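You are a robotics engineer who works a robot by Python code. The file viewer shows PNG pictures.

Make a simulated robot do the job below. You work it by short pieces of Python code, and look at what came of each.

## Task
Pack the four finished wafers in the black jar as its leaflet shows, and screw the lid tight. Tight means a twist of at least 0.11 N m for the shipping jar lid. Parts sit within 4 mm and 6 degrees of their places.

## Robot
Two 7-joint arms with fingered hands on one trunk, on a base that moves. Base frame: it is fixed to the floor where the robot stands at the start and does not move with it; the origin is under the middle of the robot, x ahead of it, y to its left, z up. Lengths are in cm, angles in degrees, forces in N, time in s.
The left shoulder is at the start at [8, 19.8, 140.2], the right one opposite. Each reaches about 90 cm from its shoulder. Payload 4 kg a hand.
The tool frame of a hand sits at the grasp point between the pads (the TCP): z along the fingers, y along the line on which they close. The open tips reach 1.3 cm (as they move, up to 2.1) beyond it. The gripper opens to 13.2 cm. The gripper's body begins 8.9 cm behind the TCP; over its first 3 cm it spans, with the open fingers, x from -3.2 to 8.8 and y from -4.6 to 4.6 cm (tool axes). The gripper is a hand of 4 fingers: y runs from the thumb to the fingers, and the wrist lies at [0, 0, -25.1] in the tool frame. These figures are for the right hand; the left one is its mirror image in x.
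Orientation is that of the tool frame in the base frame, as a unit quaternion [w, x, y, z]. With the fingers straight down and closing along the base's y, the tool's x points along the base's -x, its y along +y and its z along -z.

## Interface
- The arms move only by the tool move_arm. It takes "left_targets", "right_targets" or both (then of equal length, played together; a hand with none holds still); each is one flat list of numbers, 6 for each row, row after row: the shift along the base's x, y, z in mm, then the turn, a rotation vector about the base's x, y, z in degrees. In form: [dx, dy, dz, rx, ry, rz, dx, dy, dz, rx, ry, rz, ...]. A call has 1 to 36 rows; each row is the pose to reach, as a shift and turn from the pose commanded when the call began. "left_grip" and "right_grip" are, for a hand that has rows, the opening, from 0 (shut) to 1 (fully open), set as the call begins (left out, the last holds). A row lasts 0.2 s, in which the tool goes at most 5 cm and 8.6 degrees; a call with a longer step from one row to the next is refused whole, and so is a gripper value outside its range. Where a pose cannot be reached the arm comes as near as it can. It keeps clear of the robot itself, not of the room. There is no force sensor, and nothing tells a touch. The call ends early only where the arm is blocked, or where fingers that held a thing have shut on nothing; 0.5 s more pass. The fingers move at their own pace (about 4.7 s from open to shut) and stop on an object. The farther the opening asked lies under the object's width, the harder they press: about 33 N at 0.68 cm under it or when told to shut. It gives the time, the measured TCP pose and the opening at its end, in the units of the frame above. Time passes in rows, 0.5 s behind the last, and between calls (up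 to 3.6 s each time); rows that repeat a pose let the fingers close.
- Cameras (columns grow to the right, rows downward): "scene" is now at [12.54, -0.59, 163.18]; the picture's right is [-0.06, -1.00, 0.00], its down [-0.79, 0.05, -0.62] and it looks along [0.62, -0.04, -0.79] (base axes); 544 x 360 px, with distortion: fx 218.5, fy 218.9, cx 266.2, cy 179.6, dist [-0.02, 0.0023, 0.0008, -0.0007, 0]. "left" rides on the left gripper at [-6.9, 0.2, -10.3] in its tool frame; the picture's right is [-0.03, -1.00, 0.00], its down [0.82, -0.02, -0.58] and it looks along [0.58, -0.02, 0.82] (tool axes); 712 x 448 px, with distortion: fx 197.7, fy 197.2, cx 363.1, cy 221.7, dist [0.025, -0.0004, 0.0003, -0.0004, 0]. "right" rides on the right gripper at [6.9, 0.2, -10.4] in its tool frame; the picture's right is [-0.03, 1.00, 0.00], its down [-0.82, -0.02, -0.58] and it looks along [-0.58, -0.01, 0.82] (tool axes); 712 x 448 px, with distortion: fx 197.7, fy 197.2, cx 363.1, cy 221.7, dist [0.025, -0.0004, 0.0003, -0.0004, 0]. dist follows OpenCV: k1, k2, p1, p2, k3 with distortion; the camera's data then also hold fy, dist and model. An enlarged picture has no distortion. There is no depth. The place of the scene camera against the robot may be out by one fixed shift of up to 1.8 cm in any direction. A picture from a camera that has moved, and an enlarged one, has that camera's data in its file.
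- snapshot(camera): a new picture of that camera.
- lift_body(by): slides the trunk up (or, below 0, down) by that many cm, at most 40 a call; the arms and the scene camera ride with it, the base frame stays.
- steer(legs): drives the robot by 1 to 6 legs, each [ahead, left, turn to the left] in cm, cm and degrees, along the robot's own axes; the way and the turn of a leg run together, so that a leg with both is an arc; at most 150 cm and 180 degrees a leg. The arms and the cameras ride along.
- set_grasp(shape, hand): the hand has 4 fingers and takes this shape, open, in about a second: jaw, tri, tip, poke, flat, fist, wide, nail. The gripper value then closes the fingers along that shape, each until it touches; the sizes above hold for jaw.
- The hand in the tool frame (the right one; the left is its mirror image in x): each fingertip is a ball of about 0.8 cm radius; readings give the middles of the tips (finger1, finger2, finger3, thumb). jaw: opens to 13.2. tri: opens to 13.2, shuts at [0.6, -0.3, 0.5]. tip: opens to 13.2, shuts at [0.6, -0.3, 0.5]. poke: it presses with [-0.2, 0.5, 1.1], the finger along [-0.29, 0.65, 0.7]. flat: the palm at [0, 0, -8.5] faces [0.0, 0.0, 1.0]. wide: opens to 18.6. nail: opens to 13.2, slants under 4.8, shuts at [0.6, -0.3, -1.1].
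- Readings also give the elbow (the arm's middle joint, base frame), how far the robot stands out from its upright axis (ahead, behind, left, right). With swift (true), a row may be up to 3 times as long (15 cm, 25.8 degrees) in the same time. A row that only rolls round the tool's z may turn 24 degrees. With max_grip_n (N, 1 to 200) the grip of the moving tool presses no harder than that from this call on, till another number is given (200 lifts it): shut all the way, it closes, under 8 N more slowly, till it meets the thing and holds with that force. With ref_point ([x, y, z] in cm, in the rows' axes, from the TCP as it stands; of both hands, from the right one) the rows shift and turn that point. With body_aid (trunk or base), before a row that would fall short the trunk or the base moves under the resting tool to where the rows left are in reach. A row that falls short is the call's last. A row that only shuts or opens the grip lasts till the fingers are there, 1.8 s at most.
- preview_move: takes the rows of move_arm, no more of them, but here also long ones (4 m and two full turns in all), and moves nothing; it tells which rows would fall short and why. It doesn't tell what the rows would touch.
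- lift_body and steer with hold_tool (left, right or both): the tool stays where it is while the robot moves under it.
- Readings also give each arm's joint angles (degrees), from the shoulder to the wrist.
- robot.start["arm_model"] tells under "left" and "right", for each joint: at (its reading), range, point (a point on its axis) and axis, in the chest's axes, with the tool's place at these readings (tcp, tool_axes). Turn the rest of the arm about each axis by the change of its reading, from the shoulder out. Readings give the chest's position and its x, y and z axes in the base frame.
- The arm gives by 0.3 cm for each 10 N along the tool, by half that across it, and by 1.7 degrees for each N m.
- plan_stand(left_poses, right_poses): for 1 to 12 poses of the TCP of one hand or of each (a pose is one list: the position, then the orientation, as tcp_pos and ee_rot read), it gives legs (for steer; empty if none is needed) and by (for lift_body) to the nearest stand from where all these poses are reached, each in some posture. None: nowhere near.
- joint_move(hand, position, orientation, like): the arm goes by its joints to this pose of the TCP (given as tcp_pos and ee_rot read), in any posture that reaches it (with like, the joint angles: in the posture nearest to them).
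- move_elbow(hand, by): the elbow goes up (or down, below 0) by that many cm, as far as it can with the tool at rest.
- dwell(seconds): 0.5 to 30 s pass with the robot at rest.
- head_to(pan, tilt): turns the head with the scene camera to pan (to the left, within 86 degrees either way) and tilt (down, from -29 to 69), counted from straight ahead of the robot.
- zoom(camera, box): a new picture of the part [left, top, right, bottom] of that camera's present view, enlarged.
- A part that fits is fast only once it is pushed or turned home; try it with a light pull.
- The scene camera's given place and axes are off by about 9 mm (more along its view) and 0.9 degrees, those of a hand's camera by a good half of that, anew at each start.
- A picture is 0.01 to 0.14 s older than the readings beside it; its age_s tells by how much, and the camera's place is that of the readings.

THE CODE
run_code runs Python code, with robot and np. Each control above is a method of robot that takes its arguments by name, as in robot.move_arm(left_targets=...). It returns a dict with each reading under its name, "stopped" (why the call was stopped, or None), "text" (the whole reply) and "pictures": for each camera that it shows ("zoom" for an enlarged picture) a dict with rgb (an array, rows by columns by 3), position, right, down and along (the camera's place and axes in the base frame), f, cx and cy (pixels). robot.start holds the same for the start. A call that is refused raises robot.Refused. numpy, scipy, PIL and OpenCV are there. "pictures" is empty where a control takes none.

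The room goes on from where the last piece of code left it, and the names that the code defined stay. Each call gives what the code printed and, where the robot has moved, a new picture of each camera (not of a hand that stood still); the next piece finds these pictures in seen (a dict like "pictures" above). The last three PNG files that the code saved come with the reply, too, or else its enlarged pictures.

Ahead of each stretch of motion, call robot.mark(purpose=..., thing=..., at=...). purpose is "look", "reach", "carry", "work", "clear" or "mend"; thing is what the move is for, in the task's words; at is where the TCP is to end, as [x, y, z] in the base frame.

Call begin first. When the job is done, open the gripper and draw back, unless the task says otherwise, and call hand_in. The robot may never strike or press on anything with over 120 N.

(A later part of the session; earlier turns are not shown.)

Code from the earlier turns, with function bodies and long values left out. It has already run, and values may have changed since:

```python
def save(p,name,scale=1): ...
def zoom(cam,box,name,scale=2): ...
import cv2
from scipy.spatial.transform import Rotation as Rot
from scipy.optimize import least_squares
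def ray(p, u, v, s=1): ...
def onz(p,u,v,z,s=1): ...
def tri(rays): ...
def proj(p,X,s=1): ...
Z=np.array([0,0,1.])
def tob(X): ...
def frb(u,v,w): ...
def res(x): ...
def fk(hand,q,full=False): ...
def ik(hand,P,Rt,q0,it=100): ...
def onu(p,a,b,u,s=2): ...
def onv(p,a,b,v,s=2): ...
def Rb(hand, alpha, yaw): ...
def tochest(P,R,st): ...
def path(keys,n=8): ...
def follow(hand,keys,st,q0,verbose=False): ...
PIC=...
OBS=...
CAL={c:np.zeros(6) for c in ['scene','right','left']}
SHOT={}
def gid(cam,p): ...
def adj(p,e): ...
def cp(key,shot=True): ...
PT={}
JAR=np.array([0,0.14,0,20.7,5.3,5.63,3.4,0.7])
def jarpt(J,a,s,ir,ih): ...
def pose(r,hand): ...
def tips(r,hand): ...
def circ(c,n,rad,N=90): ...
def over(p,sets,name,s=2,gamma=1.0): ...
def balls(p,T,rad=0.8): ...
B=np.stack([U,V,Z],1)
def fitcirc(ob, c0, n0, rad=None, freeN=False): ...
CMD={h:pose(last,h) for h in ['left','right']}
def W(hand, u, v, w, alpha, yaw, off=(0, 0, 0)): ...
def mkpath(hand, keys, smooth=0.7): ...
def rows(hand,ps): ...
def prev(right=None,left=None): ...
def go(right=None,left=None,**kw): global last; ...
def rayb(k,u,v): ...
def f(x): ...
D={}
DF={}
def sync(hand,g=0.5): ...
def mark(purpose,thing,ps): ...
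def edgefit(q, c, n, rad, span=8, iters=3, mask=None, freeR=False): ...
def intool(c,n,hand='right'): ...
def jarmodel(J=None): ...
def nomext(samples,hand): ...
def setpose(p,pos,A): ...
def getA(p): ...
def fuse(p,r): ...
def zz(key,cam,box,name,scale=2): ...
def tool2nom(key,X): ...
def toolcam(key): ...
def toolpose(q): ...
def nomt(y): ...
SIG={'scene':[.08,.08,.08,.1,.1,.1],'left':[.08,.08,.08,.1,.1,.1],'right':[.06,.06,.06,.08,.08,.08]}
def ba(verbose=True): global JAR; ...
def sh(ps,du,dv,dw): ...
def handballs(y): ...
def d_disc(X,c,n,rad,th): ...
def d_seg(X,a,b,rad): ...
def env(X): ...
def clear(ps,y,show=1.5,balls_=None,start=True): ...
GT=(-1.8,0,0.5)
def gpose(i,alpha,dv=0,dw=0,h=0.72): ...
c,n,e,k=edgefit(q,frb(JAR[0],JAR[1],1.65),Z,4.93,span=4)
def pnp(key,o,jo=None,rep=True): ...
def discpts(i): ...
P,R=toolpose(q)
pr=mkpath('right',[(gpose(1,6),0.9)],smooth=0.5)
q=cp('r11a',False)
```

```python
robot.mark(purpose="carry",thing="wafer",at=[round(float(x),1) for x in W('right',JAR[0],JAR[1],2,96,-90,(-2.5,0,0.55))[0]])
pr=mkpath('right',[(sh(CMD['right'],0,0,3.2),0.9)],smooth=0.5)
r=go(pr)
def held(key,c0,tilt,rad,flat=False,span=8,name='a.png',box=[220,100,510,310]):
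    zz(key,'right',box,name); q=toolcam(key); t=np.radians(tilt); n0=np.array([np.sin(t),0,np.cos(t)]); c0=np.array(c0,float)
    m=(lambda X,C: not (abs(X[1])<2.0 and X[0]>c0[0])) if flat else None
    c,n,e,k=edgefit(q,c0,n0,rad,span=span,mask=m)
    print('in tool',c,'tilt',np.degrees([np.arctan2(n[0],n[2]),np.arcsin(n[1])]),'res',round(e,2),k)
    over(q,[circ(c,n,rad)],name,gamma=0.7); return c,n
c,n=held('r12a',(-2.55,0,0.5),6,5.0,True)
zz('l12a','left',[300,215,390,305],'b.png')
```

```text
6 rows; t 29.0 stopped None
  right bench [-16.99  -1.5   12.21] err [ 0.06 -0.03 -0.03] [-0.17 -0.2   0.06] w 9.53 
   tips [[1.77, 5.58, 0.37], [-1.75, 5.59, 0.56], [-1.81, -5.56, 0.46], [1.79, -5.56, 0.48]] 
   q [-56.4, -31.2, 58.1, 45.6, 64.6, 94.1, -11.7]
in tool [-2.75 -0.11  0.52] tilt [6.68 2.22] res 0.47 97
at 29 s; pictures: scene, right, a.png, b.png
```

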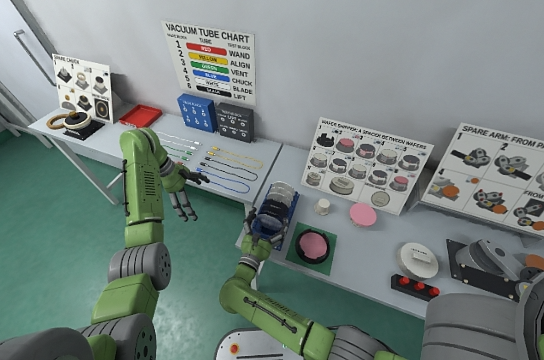

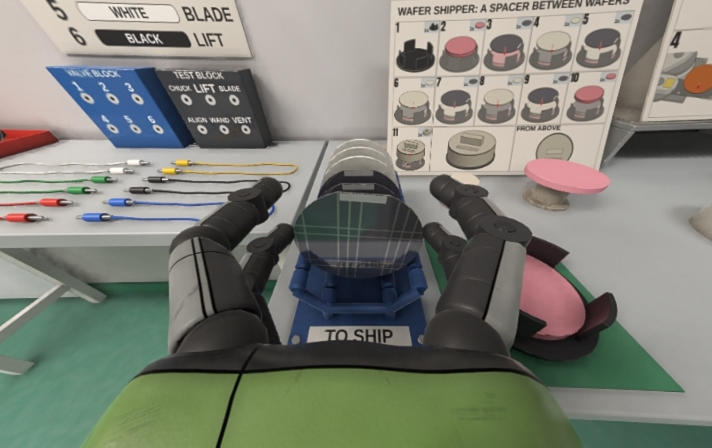

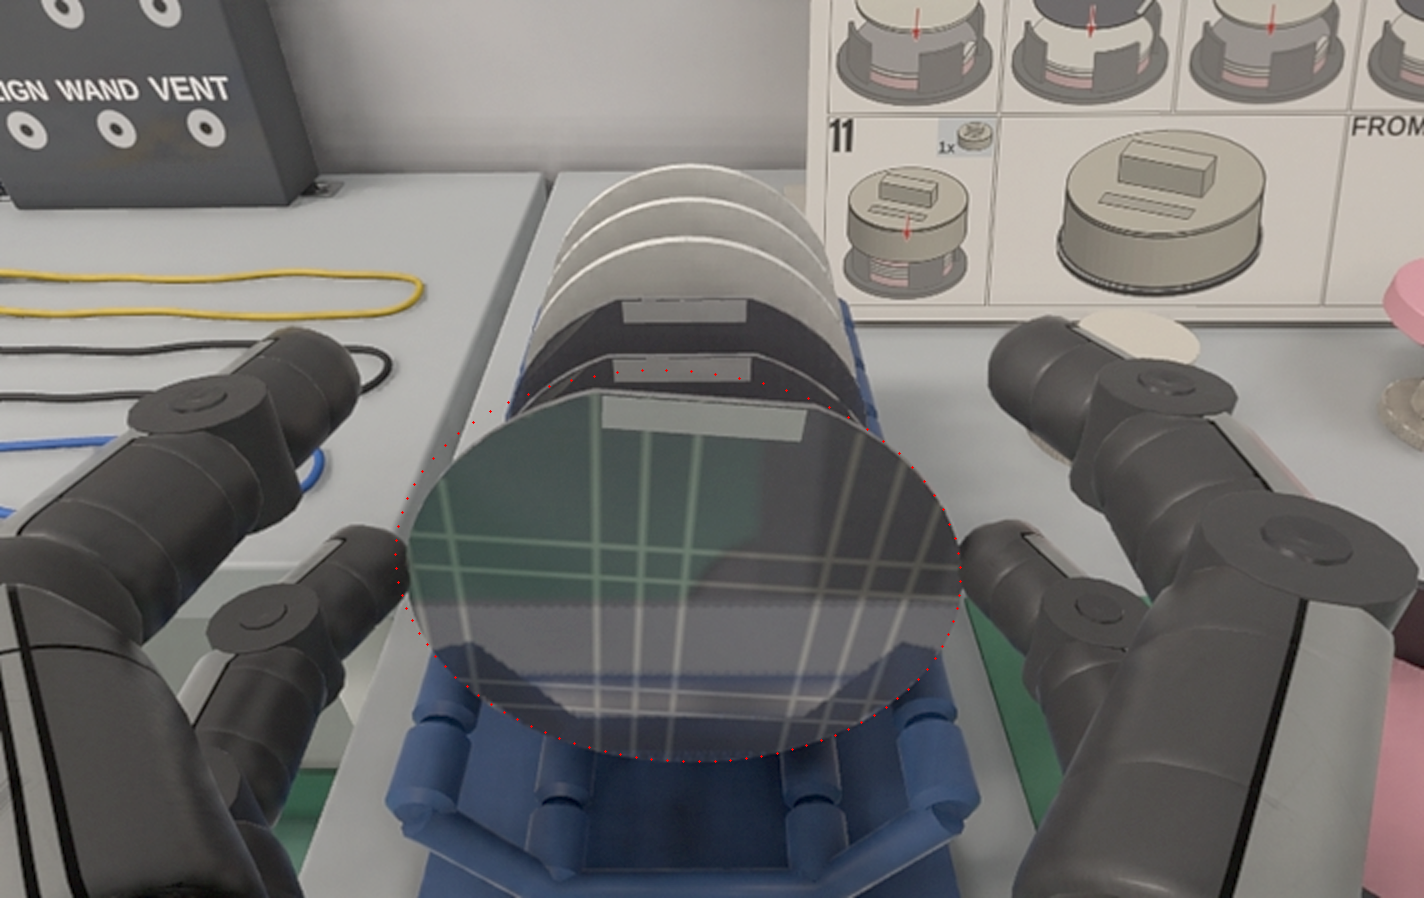

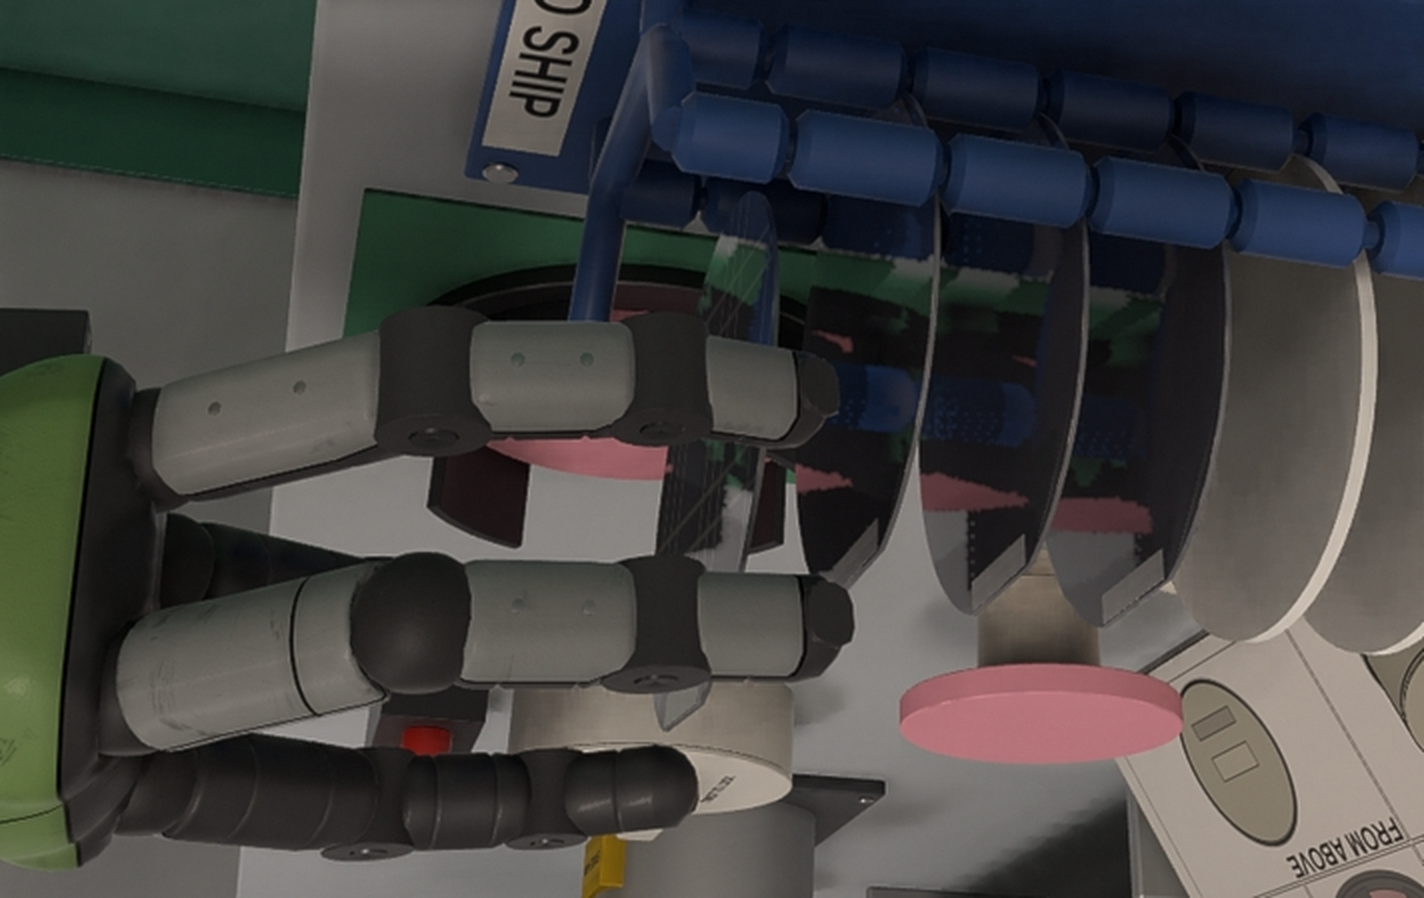

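```python
def wfit(q,edge,lab,c0=(-2.55,0,0.5),tilt=6,rad=5.0):
    def un(x):
        Rw=Rot.from_euler('y',x[3],degrees=True)*Rot.from_euler('x',-x[4],degrees=True)*Rot.from_euler('z',x[5],degrees=True); return x[:3],Rw.as_matrix()
    edge=np.array(edge,float)
    def f(x):
        c,Rw=un(x); C=proj(q,circ(c,Rw[:,2],rad,720),2)
        i=np.argmin(np.linalg.norm(C[None]-edge[:,None],axis=2),1); t=C[(i+1)%720]-C[i-1]; t/=np.linalg.norm(t,axis=1)[:,None]; d=edge-C[i]
        r=list(t[:,0]*d[:,1]-t[:,1]*d[:,0])
        if lab: r+=list((proj(q,c+np.array([[4.12,-1.5,-.08],[4.12,1.5,-.08]])@Rw.T,2)-np.array(lab)).ravel())
        else: r.append(x[5])
        return r
    s=least_squares(f,list(c0)+[tilt,0,0]); print('disc in tool',s.x,'rms',np.sqrt(np.mean(s.fun**2)).round(1)); return s.x
wfit(toolcam('r11a'),[(410,565),(953,570),(680,766),(480,441),(880,444),(500,712),(870,708)],[(579,429),(777,431)])
X=wfit(toolcam('r12a'),[(409,570),(960,570),(680,761),(470,443),(900,452),(500,705),(860,712),(550,402)],[(603,427),(802,441)])
```

```text
disc in tool [-2.58 -0.04  0.58  5.65 -0.38  1.12] rms 1.6
disc in tool [-3.    0.02  0.79  7.26  0.08  5.74] rms 2.0
at 29 s; pictures: none, as the robot has not moved
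```

```python
last=robot.dwell(seconds=1.0); print(last['time_s'],last['right_fingertips'],last['right_gripper_width'])
zz('r13a','right',[220,100,510,310],'a.png')
a=PIC['r12a'][1]['rgb'];b=PIC['r13a'][1]['rgb']
def track(k0,k1,pts):
    a=cv2.cvtColor(PIC[k0][1]['rgb'],cv2.COLOR_RGB2GRAY);b=cv2.cvtColor(PIC[k1][1]['rgb'],cv2.COLOR_RGB2GRAY)
    p0=(np.array(pts,np.float32)/2).reshape(-1,1,2); p1,st,_=cv2.calcOpticalFlowPyrLK(a,b,p0,None,winSize=(13,13),maxLevel=1); return 2*(p1-p0).reshape(-1,2)
print(track('r12a','r13a',[(603,427),(802,441),(640,548),(636,712),(262,613),(1097,608)]))
```

```text
30.1 [[1.77, 5.58, 0.37], [-1.81, 5.53, 0.51], [-1.81, -5.56, 0.46], [1.79, -5.56, 0.48]] 9.56
[[-1.3   2.06]
 [-1.51  1.83]
 [-1.73  1.33]
 [-2.23 -1.58]
 [-3.09  1.47]
 [-5.08 -1.48]]
at 30 s; pictures: scene, a.png
```

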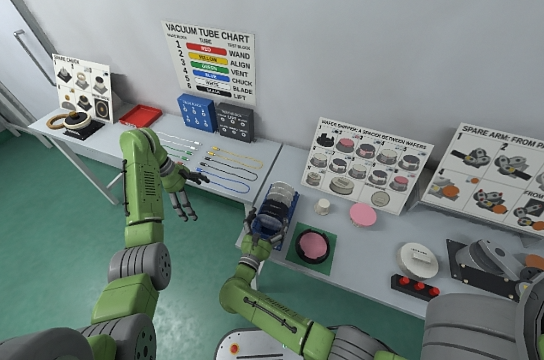

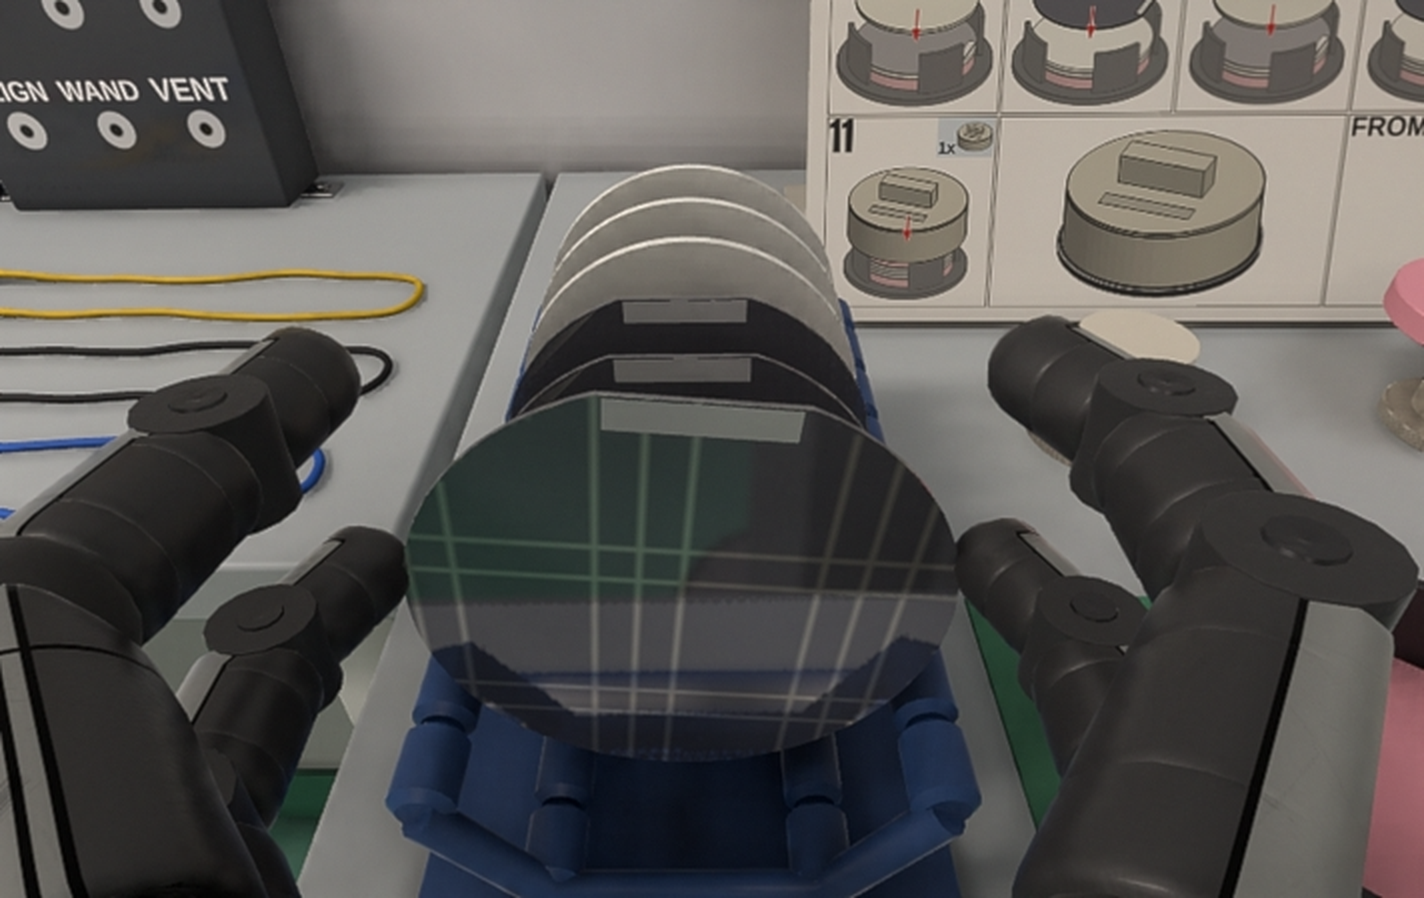

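```python
INRACK=[2,3,4,5,6,7]
def Rwof(x): return (Rot.from_euler('y',x[3],degrees=True)*Rot.from_euler('x',-x[4],degrees=True)*Rot.from_euler('z',x[5],degrees=True)).as_matrix()
def rimballs(x,rad=5.0): return np.c_[circ(x[:3],Rwof(x)[:,2],rad-0.1,60),np.full(60,0.1)]
def placepose(x,w,yaw=-90,du=0,dv=0,alpha=90):
    R=B@Rb('right',alpha,yaw)@Rwof(x).T; return frb(JAR[0]+du,JAR[1]+dv,w)-R@x[:3],R
oc=tuple(X[:3])
pr=mkpath('right',[(W('right',-16.6,-2.8,12.3,12,-3,oc),1.5),(W('right',-6,-4,12.5,50,-42,oc),2.5),(placepose(X,8,-87.5,-0.3,-0.5,87),2.5),(placepose(X,5.6,-87.5),1.2)])
clear(pr,5.6,3); clear(pr,5.6,3,rimballs(X)); prev(pr)
for yw in (-90,-87.5,-92.5): print(yw,end=' '); clear([placepose(X,w,yw) for w in (5,4,3,2.4,1.9)],5.55,start=False)
```

```text
clearance {'disc2': (2.53, 1), 'post': (0.9, 22)}
clearance {'disc2': (2.42, 1), 'rail': (0.67, 1), 'brace': (1.93, 3), 'post': (1.45, 22)}
22 rows: every row is in reach
right fingertips at the last pose, as now bent (base frame): [[68.3, -2.6, 90.3], [69.3, 0.9, 90.7], [80.0, -2.1, 90.8], [79.0, -5.5, 90.3]]
-90 clearance {'post': (-0.17, 2), 'base': (0.41, 5), 'table': (0.77, 5)}
-87.5 clearance {'post': (-0.4, 5), 'base': (0.41, 5), 'table': (0.77, 5)}
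-92.5 clearance {'post': (0.07, 2), 'base': (0.41, 5), 'table': (0.77, 5)}
at 30 s; pictures: scene
```

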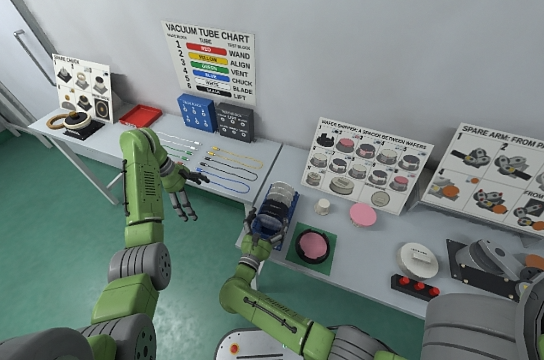

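```python
pr=mkpath('right',[(W('right',-16.6,-2.8,12.3,12,-3,oc),1.5),(W('right',-6,-4,12.5,50,-44,oc),2.5),(placepose(X,8,-93,-0.3,-0.5,87),2.5),(placepose(X,5.6,-93),1.2)])
r=go(pr)
zz('r14a','right',[220,100,510,310],'a.png')
zz('l14a','left',[300,225,370,280],'b.png')
```

```text
22 rows; t 34.8 stopped None
  right bench [ 3.06 -0.2   5.98] err [ 0.08 -0.19 -0.02] [-0.1  -0.02 -0.14] w 9.46 
   tips [[1.77, 5.58, 0.37], [-1.86, 5.47, 0.66], [-1.82, -5.49, 0.65], [1.79, -5.56, 0.48]] 
   q [12.0, -34.9, 63.8, 72.3, 143.9, 124.2, -32.8]
at 35 s; pictures: scene, right, a.png, b.png
```

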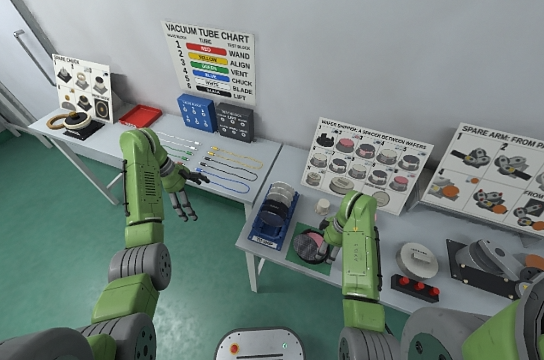

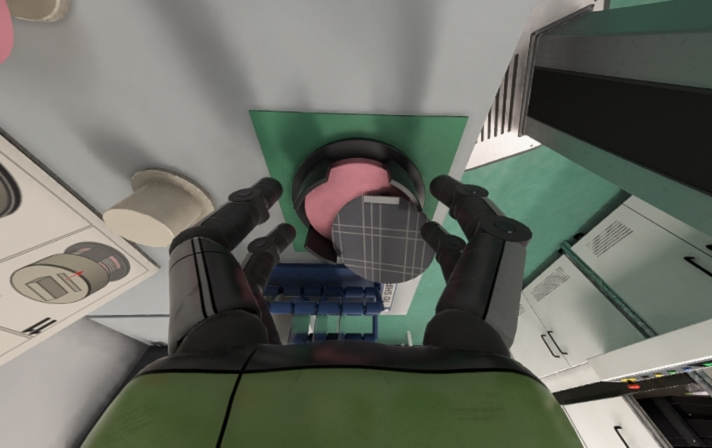

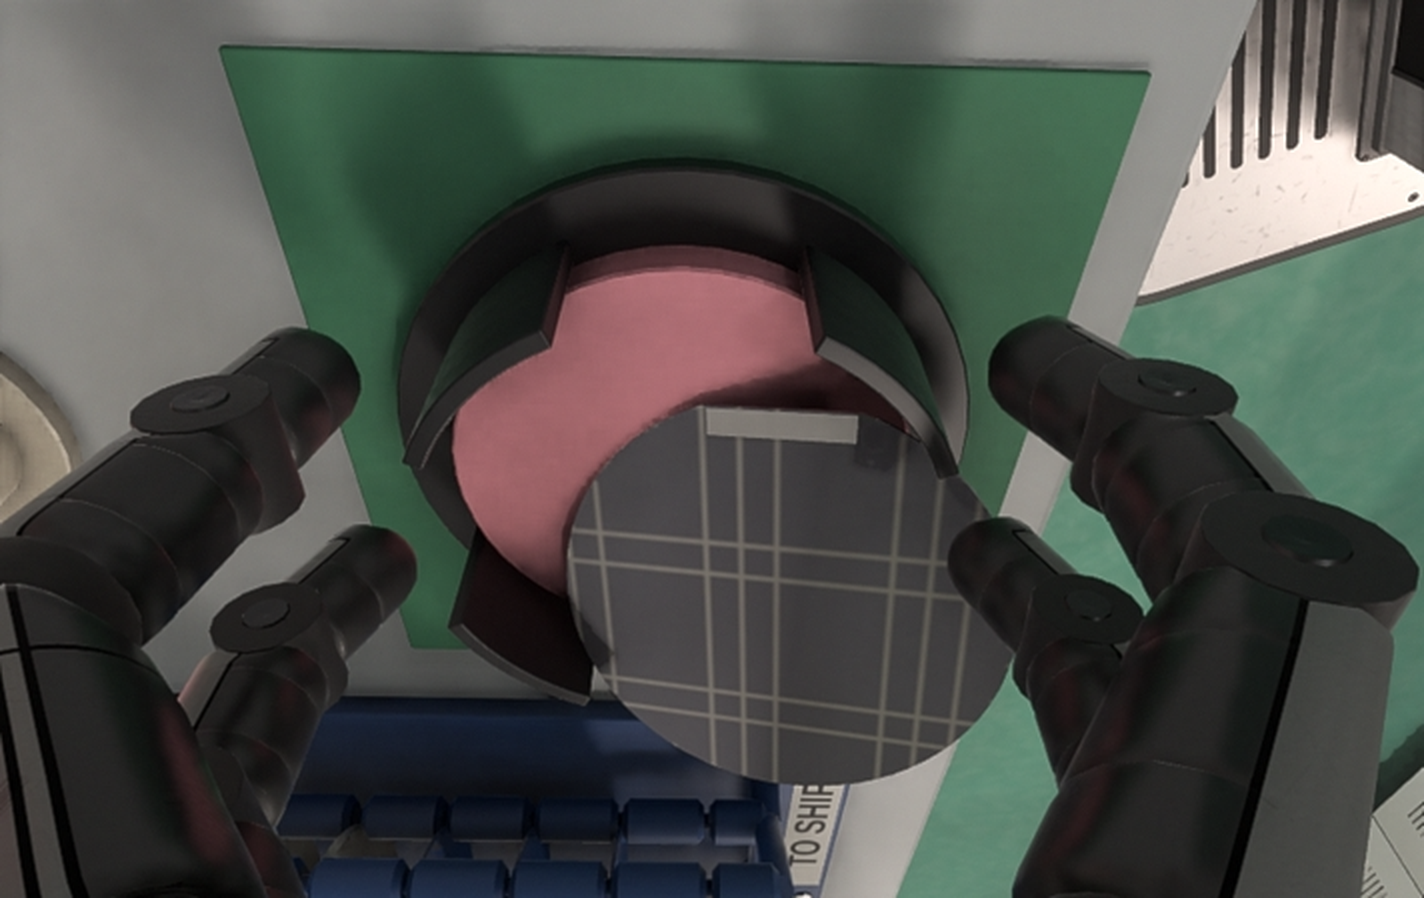

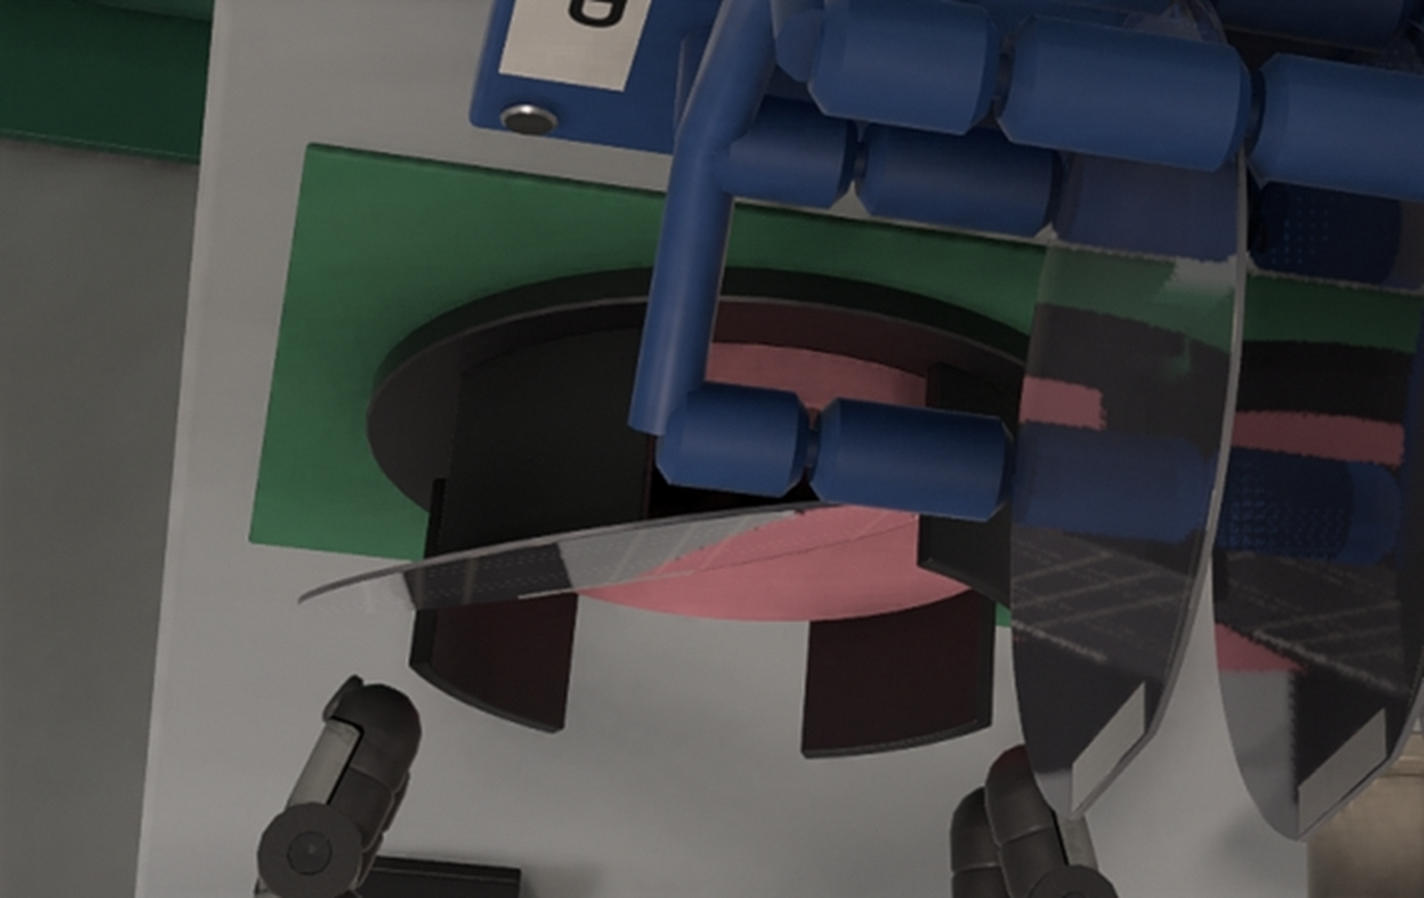

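```python
q=pnp('r14a',dict(Mfr=(219,46),Mnr=(1151,72),Mfl=(412,648)))
ql=pnp('l14a',dict(Mnl=(308,146),Mnr=(250,541),Lnr=(499,74),Lfr=(624,92),Snr=(529,122)))
P,R=toolpose(q); print(tob(P),tob(CMD['right'][0]))
def wfitw(ob,x0,rad=5.0):
    # world fit; x: centre (bench), rotvec-ish: slope about u, about v, yaw of flat from +u
    def un(x): return x[:3],(Rot.from_rotvec([x[3],x[4],0],degrees=True)*Rot.from_euler('z',x[5],degrees=True)).as_matrix()
    def f(x):
        c,Rw=un(x); r=[]
        for q,edge,lab in ob:
            edge=np.array(edge,float); C=proj(q,circ(frb(*c),B@Rw[:,2],rad,720),2)
            i=np.argmin(np.linalg.norm(C[None]-edge[:,None],axis=2),1); t=C[(i+1)%720]-C[i-1]; t/=np.linalg.norm(t,axis=1)[:,None]; d=edge-C[i]
            r+=list(t[:,0]*d[:,1]-t[:,1]*d[:,0])
            if lab: r+=list((proj(q,[frb(*(c+Rw@w)) for w in ([4.12,1.5,.08],[4.12,-1.5,.08])],2)-np.array(lab)).ravel())
        return r+[1e-3*x[5]]
    s=least_squares(f,x0); print('disc',s.x,'rms',np.sqrt(np.mean(s.fun**2)).round(1)); return un(s.x)
cw,Rw=wfitw([(q,[(567,570),(590,485),(650,425),(600,668),(700,757),(820,785),(930,757),(1005,670),(965,487)],[(707,434),(857,444)]),(ql,[(299,602),(440,552),(650,518),(700,572),(860,533)],None)],[-2.2,-2.3,3.4,-12,15,0])
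for a in range(0,360,30): print(a,cw+Rw@(5*np.array([np.cos(np.radians(a)),np.sin(np.radians(a)),0])))
over(q,[circ(frb(*cw),B@Rw[:,2],5),jarmodel(),circ(frb(-0.1,-0.14,1.68),Z,4.95)],'a.png',gamma=0.7)
over(ql,[circ(frb(*cw),B@Rw[:,2],5),jarmodel()],'b.png',gamma=0.7)
zz('s14a','scene',[275,215,340,280],'c.png')
```

```text
pnp [-0.1  -0.06 -0.05  0.05 -0.04 -0.02] max res 0.4
pnp [-0.04  0.06  0.01 -0.03 -0.03 -0.01] max res 0.4
[ 3.1  -0.13  5.94] [ 2.99 -0.01  6.  ]
disc [ -2.31  -2.34   3.48 -14.99  13.81   4.89] rms 1.4
0 [ 2.52 -2.09  2.19]
30 [1.58 0.29 1.78]
60 [-0.39  1.96  1.82]
90 [-2.88  2.48  2.3 ]
120 [-5.22  1.71  3.1 ]
150 [-6.77 -0.15  4.  ]
180 [-7.14 -2.6   4.76]
210 [-6.2  -4.98  5.18]
240 [-4.23 -6.65  5.14]
270 [-1.74 -7.17  4.65]
300 [ 0.6  -6.4   3.85]
330 [ 2.15 -4.54  2.95]
at 35 s; pictures: a.png, b.png, c.png
```

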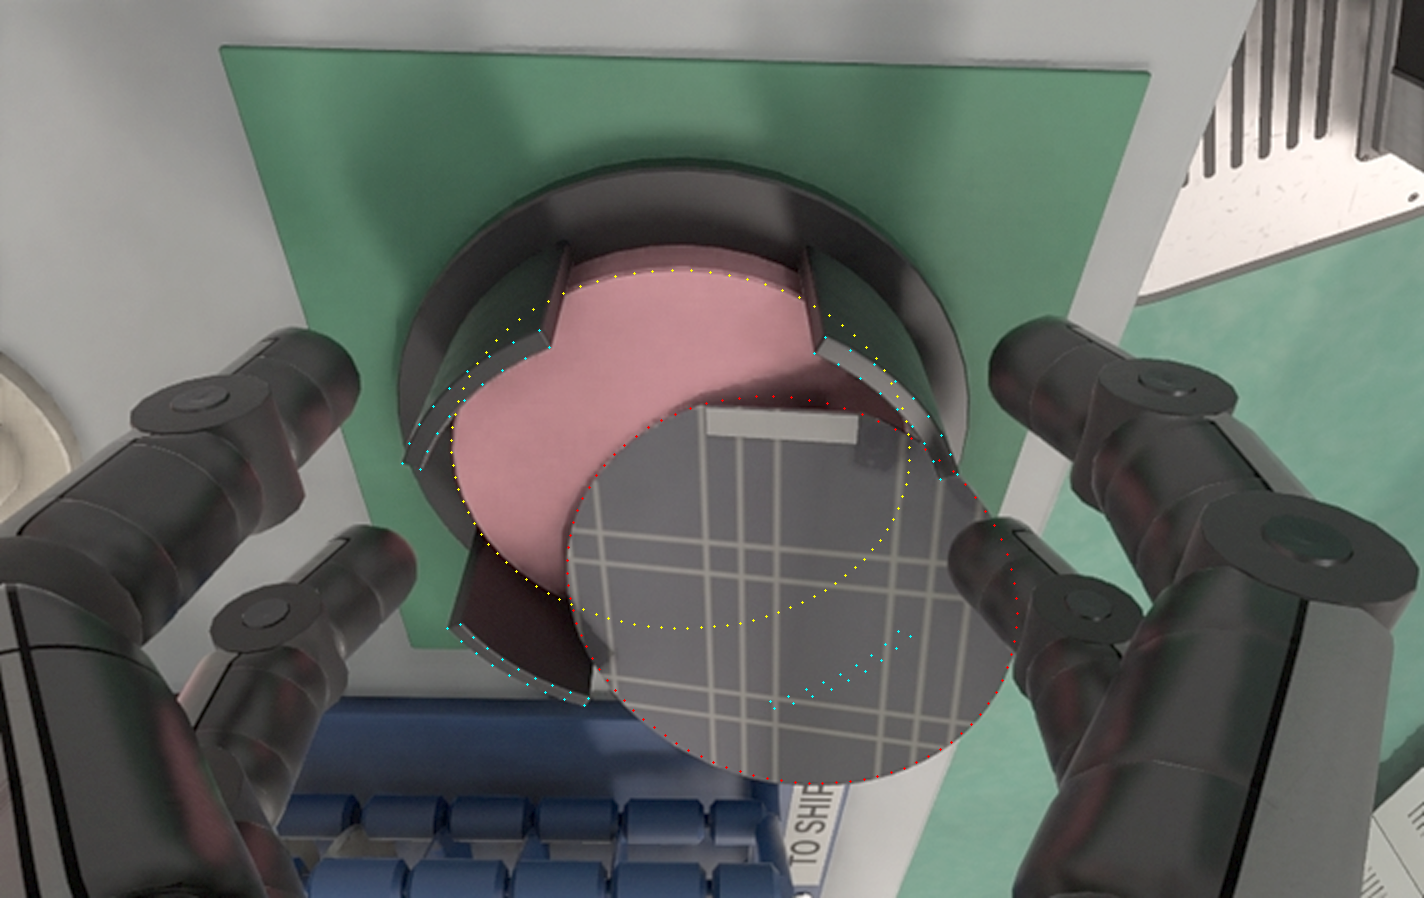

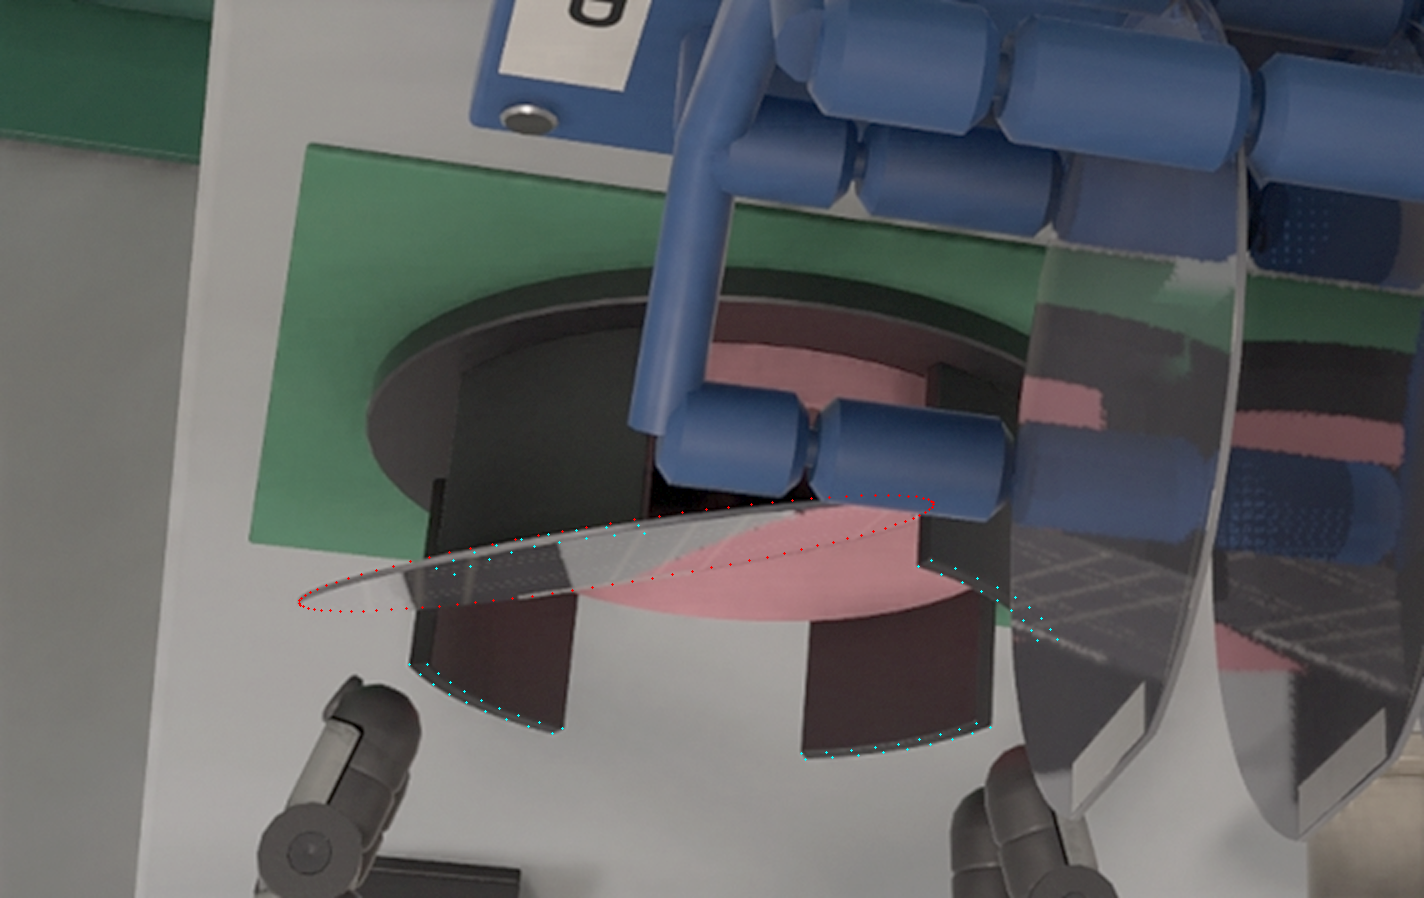

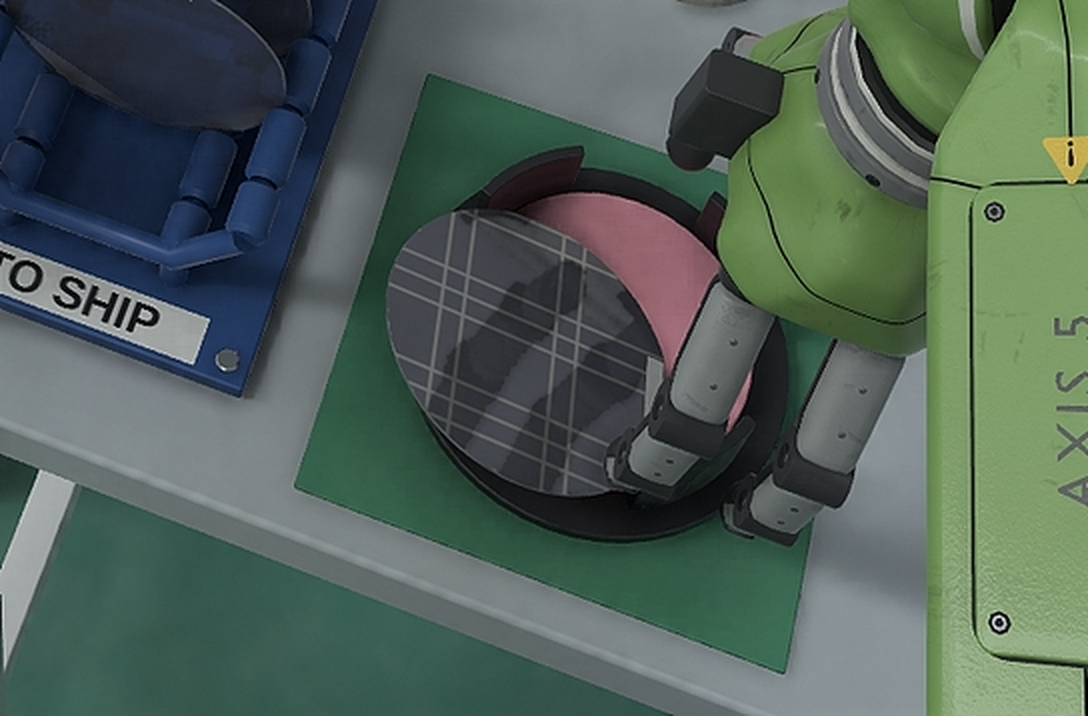

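```python
CMD['right']=(P,R)
nw=Rw[:,2]; hd=np.degrees(np.arctan2(nw[1],nw[0])); tl=np.degrees(np.arccos(nw[2])); print(hd,tl)
DF[0]=(cw,5.0,nw,0); INRACK=[0,2,3,4,5,6,7]
G1=(1.9,0,0.42); yw=hd-90
gp=W('right',*cw,103,yw,G1)
pr=mkpath('right',[(W('right',1.5,-1.2,7.6,99,-80,G1),1.5),(W('right',cw[0]+0.3,cw[1]+0.3,6.3,103,yw,G1),1.5),(gp,0.8)])
clear(pr,6.5); prev(pr); clear([gp],5.72,start=False)
H=handballs(5.1); H=H[(H[:,0]==-1.8)]; clear([gp],0,start=False,balls_=H)
sp=W('right',JAR[0],JAR[1]-3.5,4.2,103-tl,yw-3,G1); INRACK.remove(0)
clear([sp],5.72,start=False); clear([sp],6.4,start=False); clear([sp],0,start=False,balls_=H)
```

```text
47.35022652365139 20.378331609153047
clearance {'disc0': (0.7, 13), 'rail': (0.75, 14), 'post': (0.77, 12)}
14 rows: every row is in reach
right fingertips at the last pose, as now bent (base frame): [[68.9, 1.4, 88.5], [67.4, 4.7, 89.2], [77.5, 9.1, 89.2], [79.0, 5.9, 88.5]]
clearance {'disc0': (-0.08, 1), 'rail': (1.18, 1), 'post': (0.33, 1)}
clearance {'disc0': (0.56, 1)}
clearance {'post': (0.82, 1)}
clearance {'post': (0.32, 1)}
clearance {'post': (0.36, 1)}
at 35 s; pictures: scene
```

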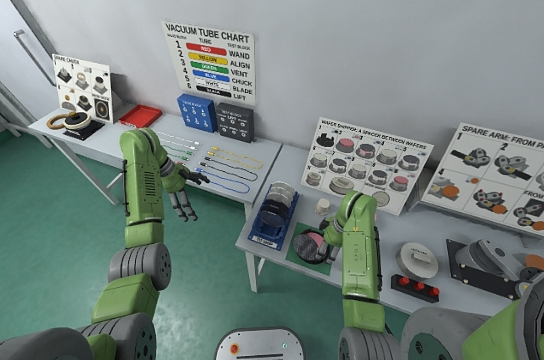

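```python
mark("mend","wafer",pr)
r=go(pr,right_grip=0.87)
p=zz('r15a','right',[200,40,530,290],'a.png'); q=cp('r15a',False)
over(q,[circ(frb(*cw),B@nw,5),jarmodel(),[PT[k] for k in PT]],'a.png',gamma=0.7)
zz('l15a','left',[300,225,370,280],'b.png')
```

```text
14 rows; t 37.9 stopped None
  right bench [-3.67 -3.65  4.25] err [-0.17 -0.01 -0.07] [-0.34  0.1   0.16] w 11.46 
   tips [[1.8, 6.57, 0.56], [-1.82, 6.64, 0.46], [-1.77, -6.5, 0.58], [1.81, -6.45, 0.51]] 
   q [2.6, -31.0, 66.1, 60.9, 146.8, 127.3, -69.9]
at 38 s; pictures: scene, right, a.png, b.png
```

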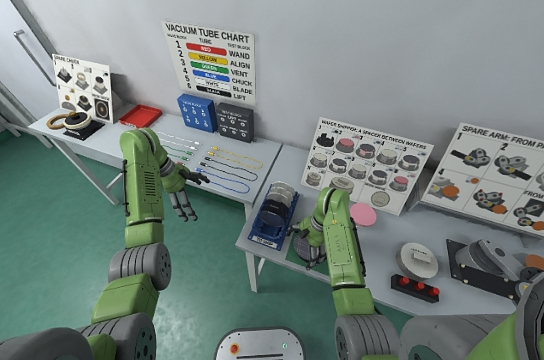

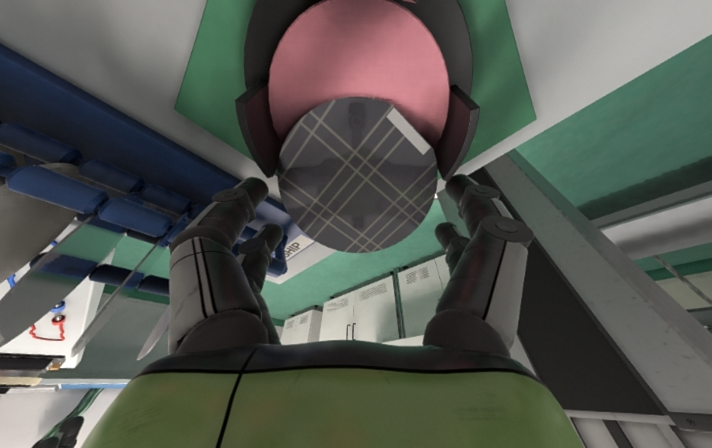

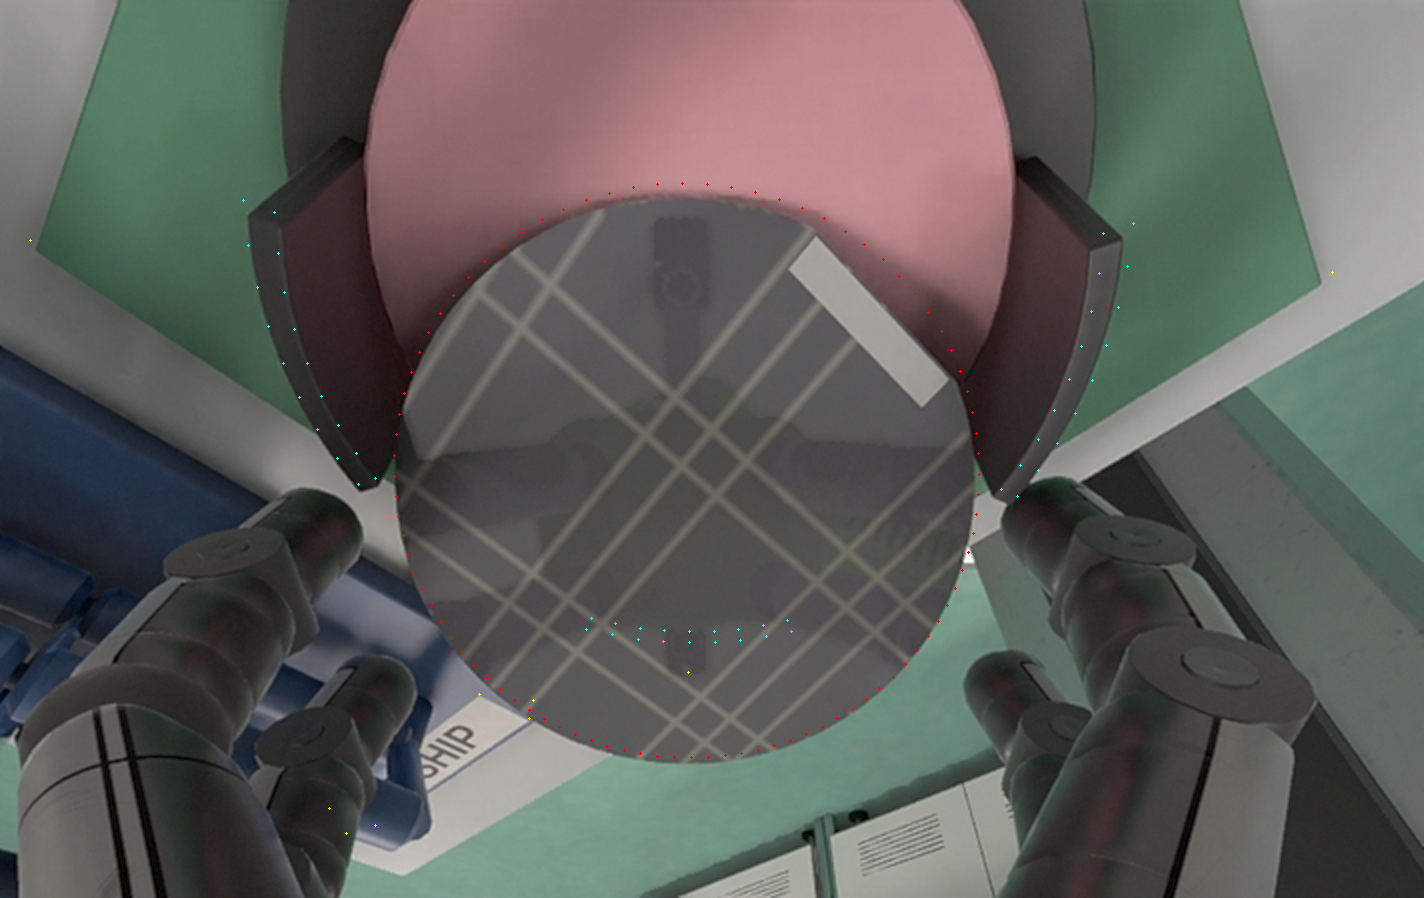

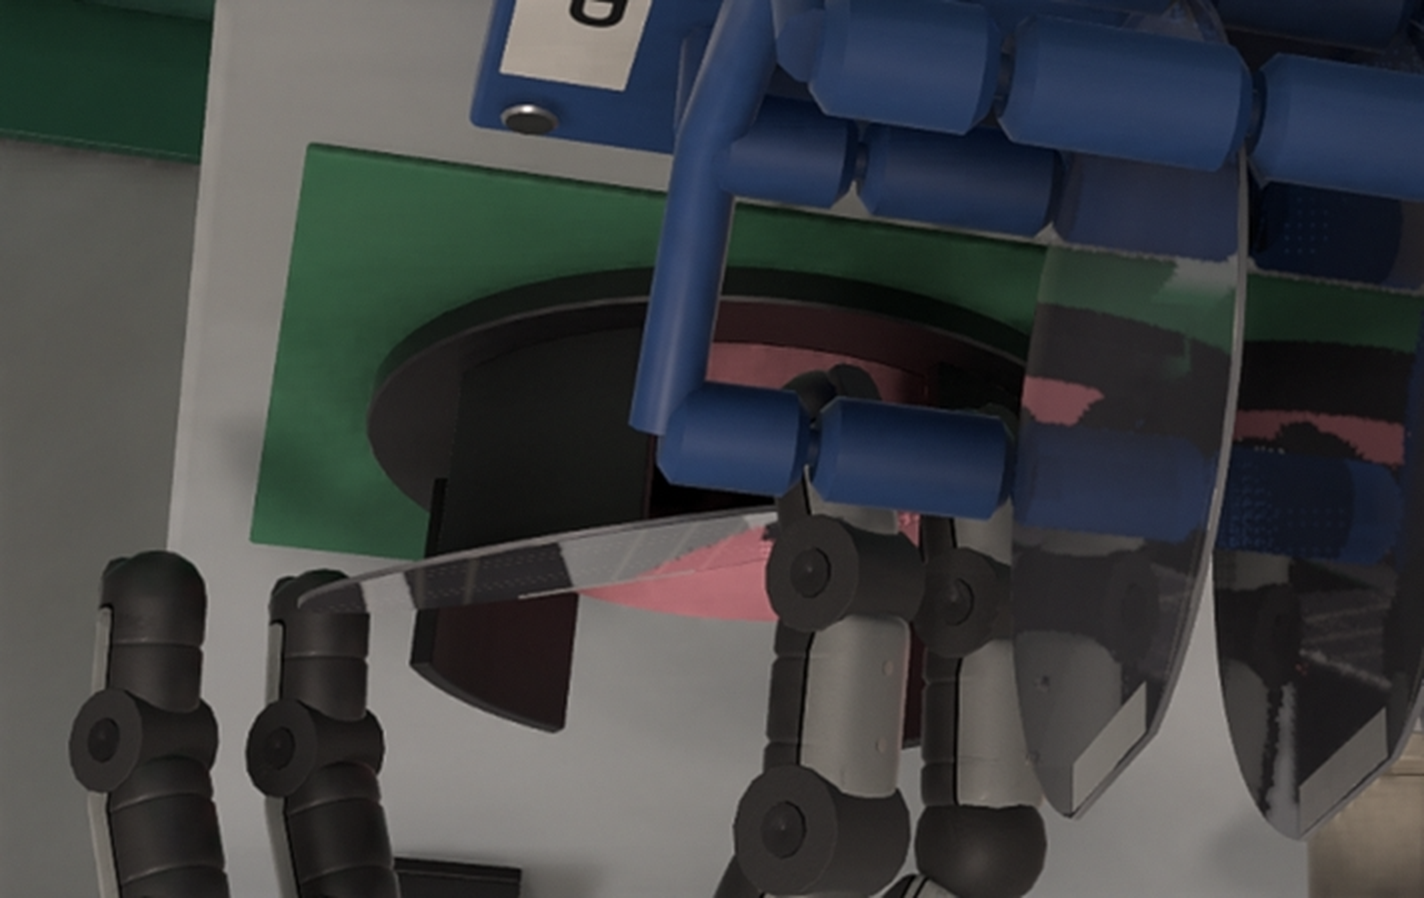

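```python
q=pnp('r15a',dict(Mfl=(36,249),Mnr=(1321,283),Lfr=(480,697)),[(135,-1,1,1,247,217),(135,-1,0,1,278,228),(135,1,1,1,362,492),(135,1,0,1,379,486),(-45,1,1,1,1124,239),(-45,1,0,1,1094,248),(-45,-1,0,1,997,496)])
P,R=toolpose(q); print(tob(P),tob(CMD['right'][0]),'wafer in tool',R.T@(frb(*cw)-P))
X=wfit(toolcam('r15a'),[(396,490),(975,490),(680,199),(685,764),(480,277),(480,692),(880,694),(780,215)],[(789,269),(922,407)],c0=(1.9,0,0.4),tilt=-7)
```

```text
pnp [ 0.02 -0.08 -0.15  0.04  0.06 -0.02] max res 1.3
[-3.53 -3.51  4.32] [-3.5  -3.64  4.32] wafer in tool [1.83 0.11 0.43]
disc in tool [ 1.81  0.15  0.3  -7.65 -2.42 41.46] rms 2.0
at 38 s; pictures: none, as the robot has not moved
```

```python
CMD['right']=(P,R); g=(P+R@np.array([0,0.12,0]),R)
r=go([g]*5,right_grip=0.64,max_grip_n=8)
zz('r16a','right',[200,40,530,290],'a.png')
print(track('r15a','r16a',[(789,269),(922,407),(680,465),(700,702)]))
```

```text
5 rows; t 39.6 stopped stopped in row 5 (right hand): the held thing left the tool; the commanded pose is now the measured one
  right bench [-3.54 -3.75  4.34] err [-0.09 -0.17  0.02] [ 0.01  0.09 -0.04] w 7.6 
   tips [[1.77, 4.46, 0.61], [-1.78, 4.48, 0.51], [-1.74, -4.48, 0.54], [1.82, -4.6, 0.59]] 
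   q [2.8, -31.2, 66.1, 61.1, 146.8, 127.3, -70.0]
time_s: 39.6
left_tcp_pos: [87.14, 41.04, 100.96]
left_ee_rot: [-0.144, -0.642, 0.743, -0.125]
left_gripper_width: 13.21
left_shape: jaw
left_fingertips: [[-1.71, 7.46, 0.51], [1.81, 7.38, 0.54], [1.8, -7.38, 0.57], [-1.8, -7.47, 0.56]]
left_joint angles: [11.0, 13.8, 35.7, 63.6, 128.1, 165.2, -84.7]
left_elbow: [59.18, 44.74, 116.06]
right_tcp_pos: [72.99, 5.2, 89.34]
right_ee_rot: [-0.062, 0.833, -0.541, -0.098]
right_gripper_width: 7.6
right_shape: tip
right_fingertips: [[1.77, 4.46, 0.61], [-1.78, 4.48, 0.51], [-1.74, -4.48, 0.54], [1.82, -4.6, 0.59]]
right_joint angles: [2.8, -31.2, 66.1, 61.1, 146.8, 127.3, -70.0]
right_elbow: [44.67, 1.09, 114.17]
right joints allow a turn about the tool's z of: [250.0, -110.0]
trunk travel left (down, up): [-81.3, 2.7]
robot x, y, heading: [32.65, 21.33, 0.1]
stands out: [63.2, 27.5, 34.6, 27.8]
chest position: [32.92, 21.02, 140.43]
chest axes: [[1.0, 0.004, -0.0021], [-0.004, 1.0, -0.0002], [0.0021, 0.0002, 1.0]]
head pan, tilt: [-3.5, 51.9]
stopped in row 5 (right hand): the held thing left the tool; the commanded pose is now the measured one
Traceback (most recent call last):
  File "code42", line 3, in <module>
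    r=go([g]*5,right_grip=0.64,max_grip_n=8)
  File "code15", line 43, in go
    if r['stopped']: print(r['text']); raise RuntimeError('stopped')
                                       ^^^^^^^^^^^^^^^^^^^^^^^^^^^^^
RuntimeError: stopped
at 40 s; pictures: scene, right
```

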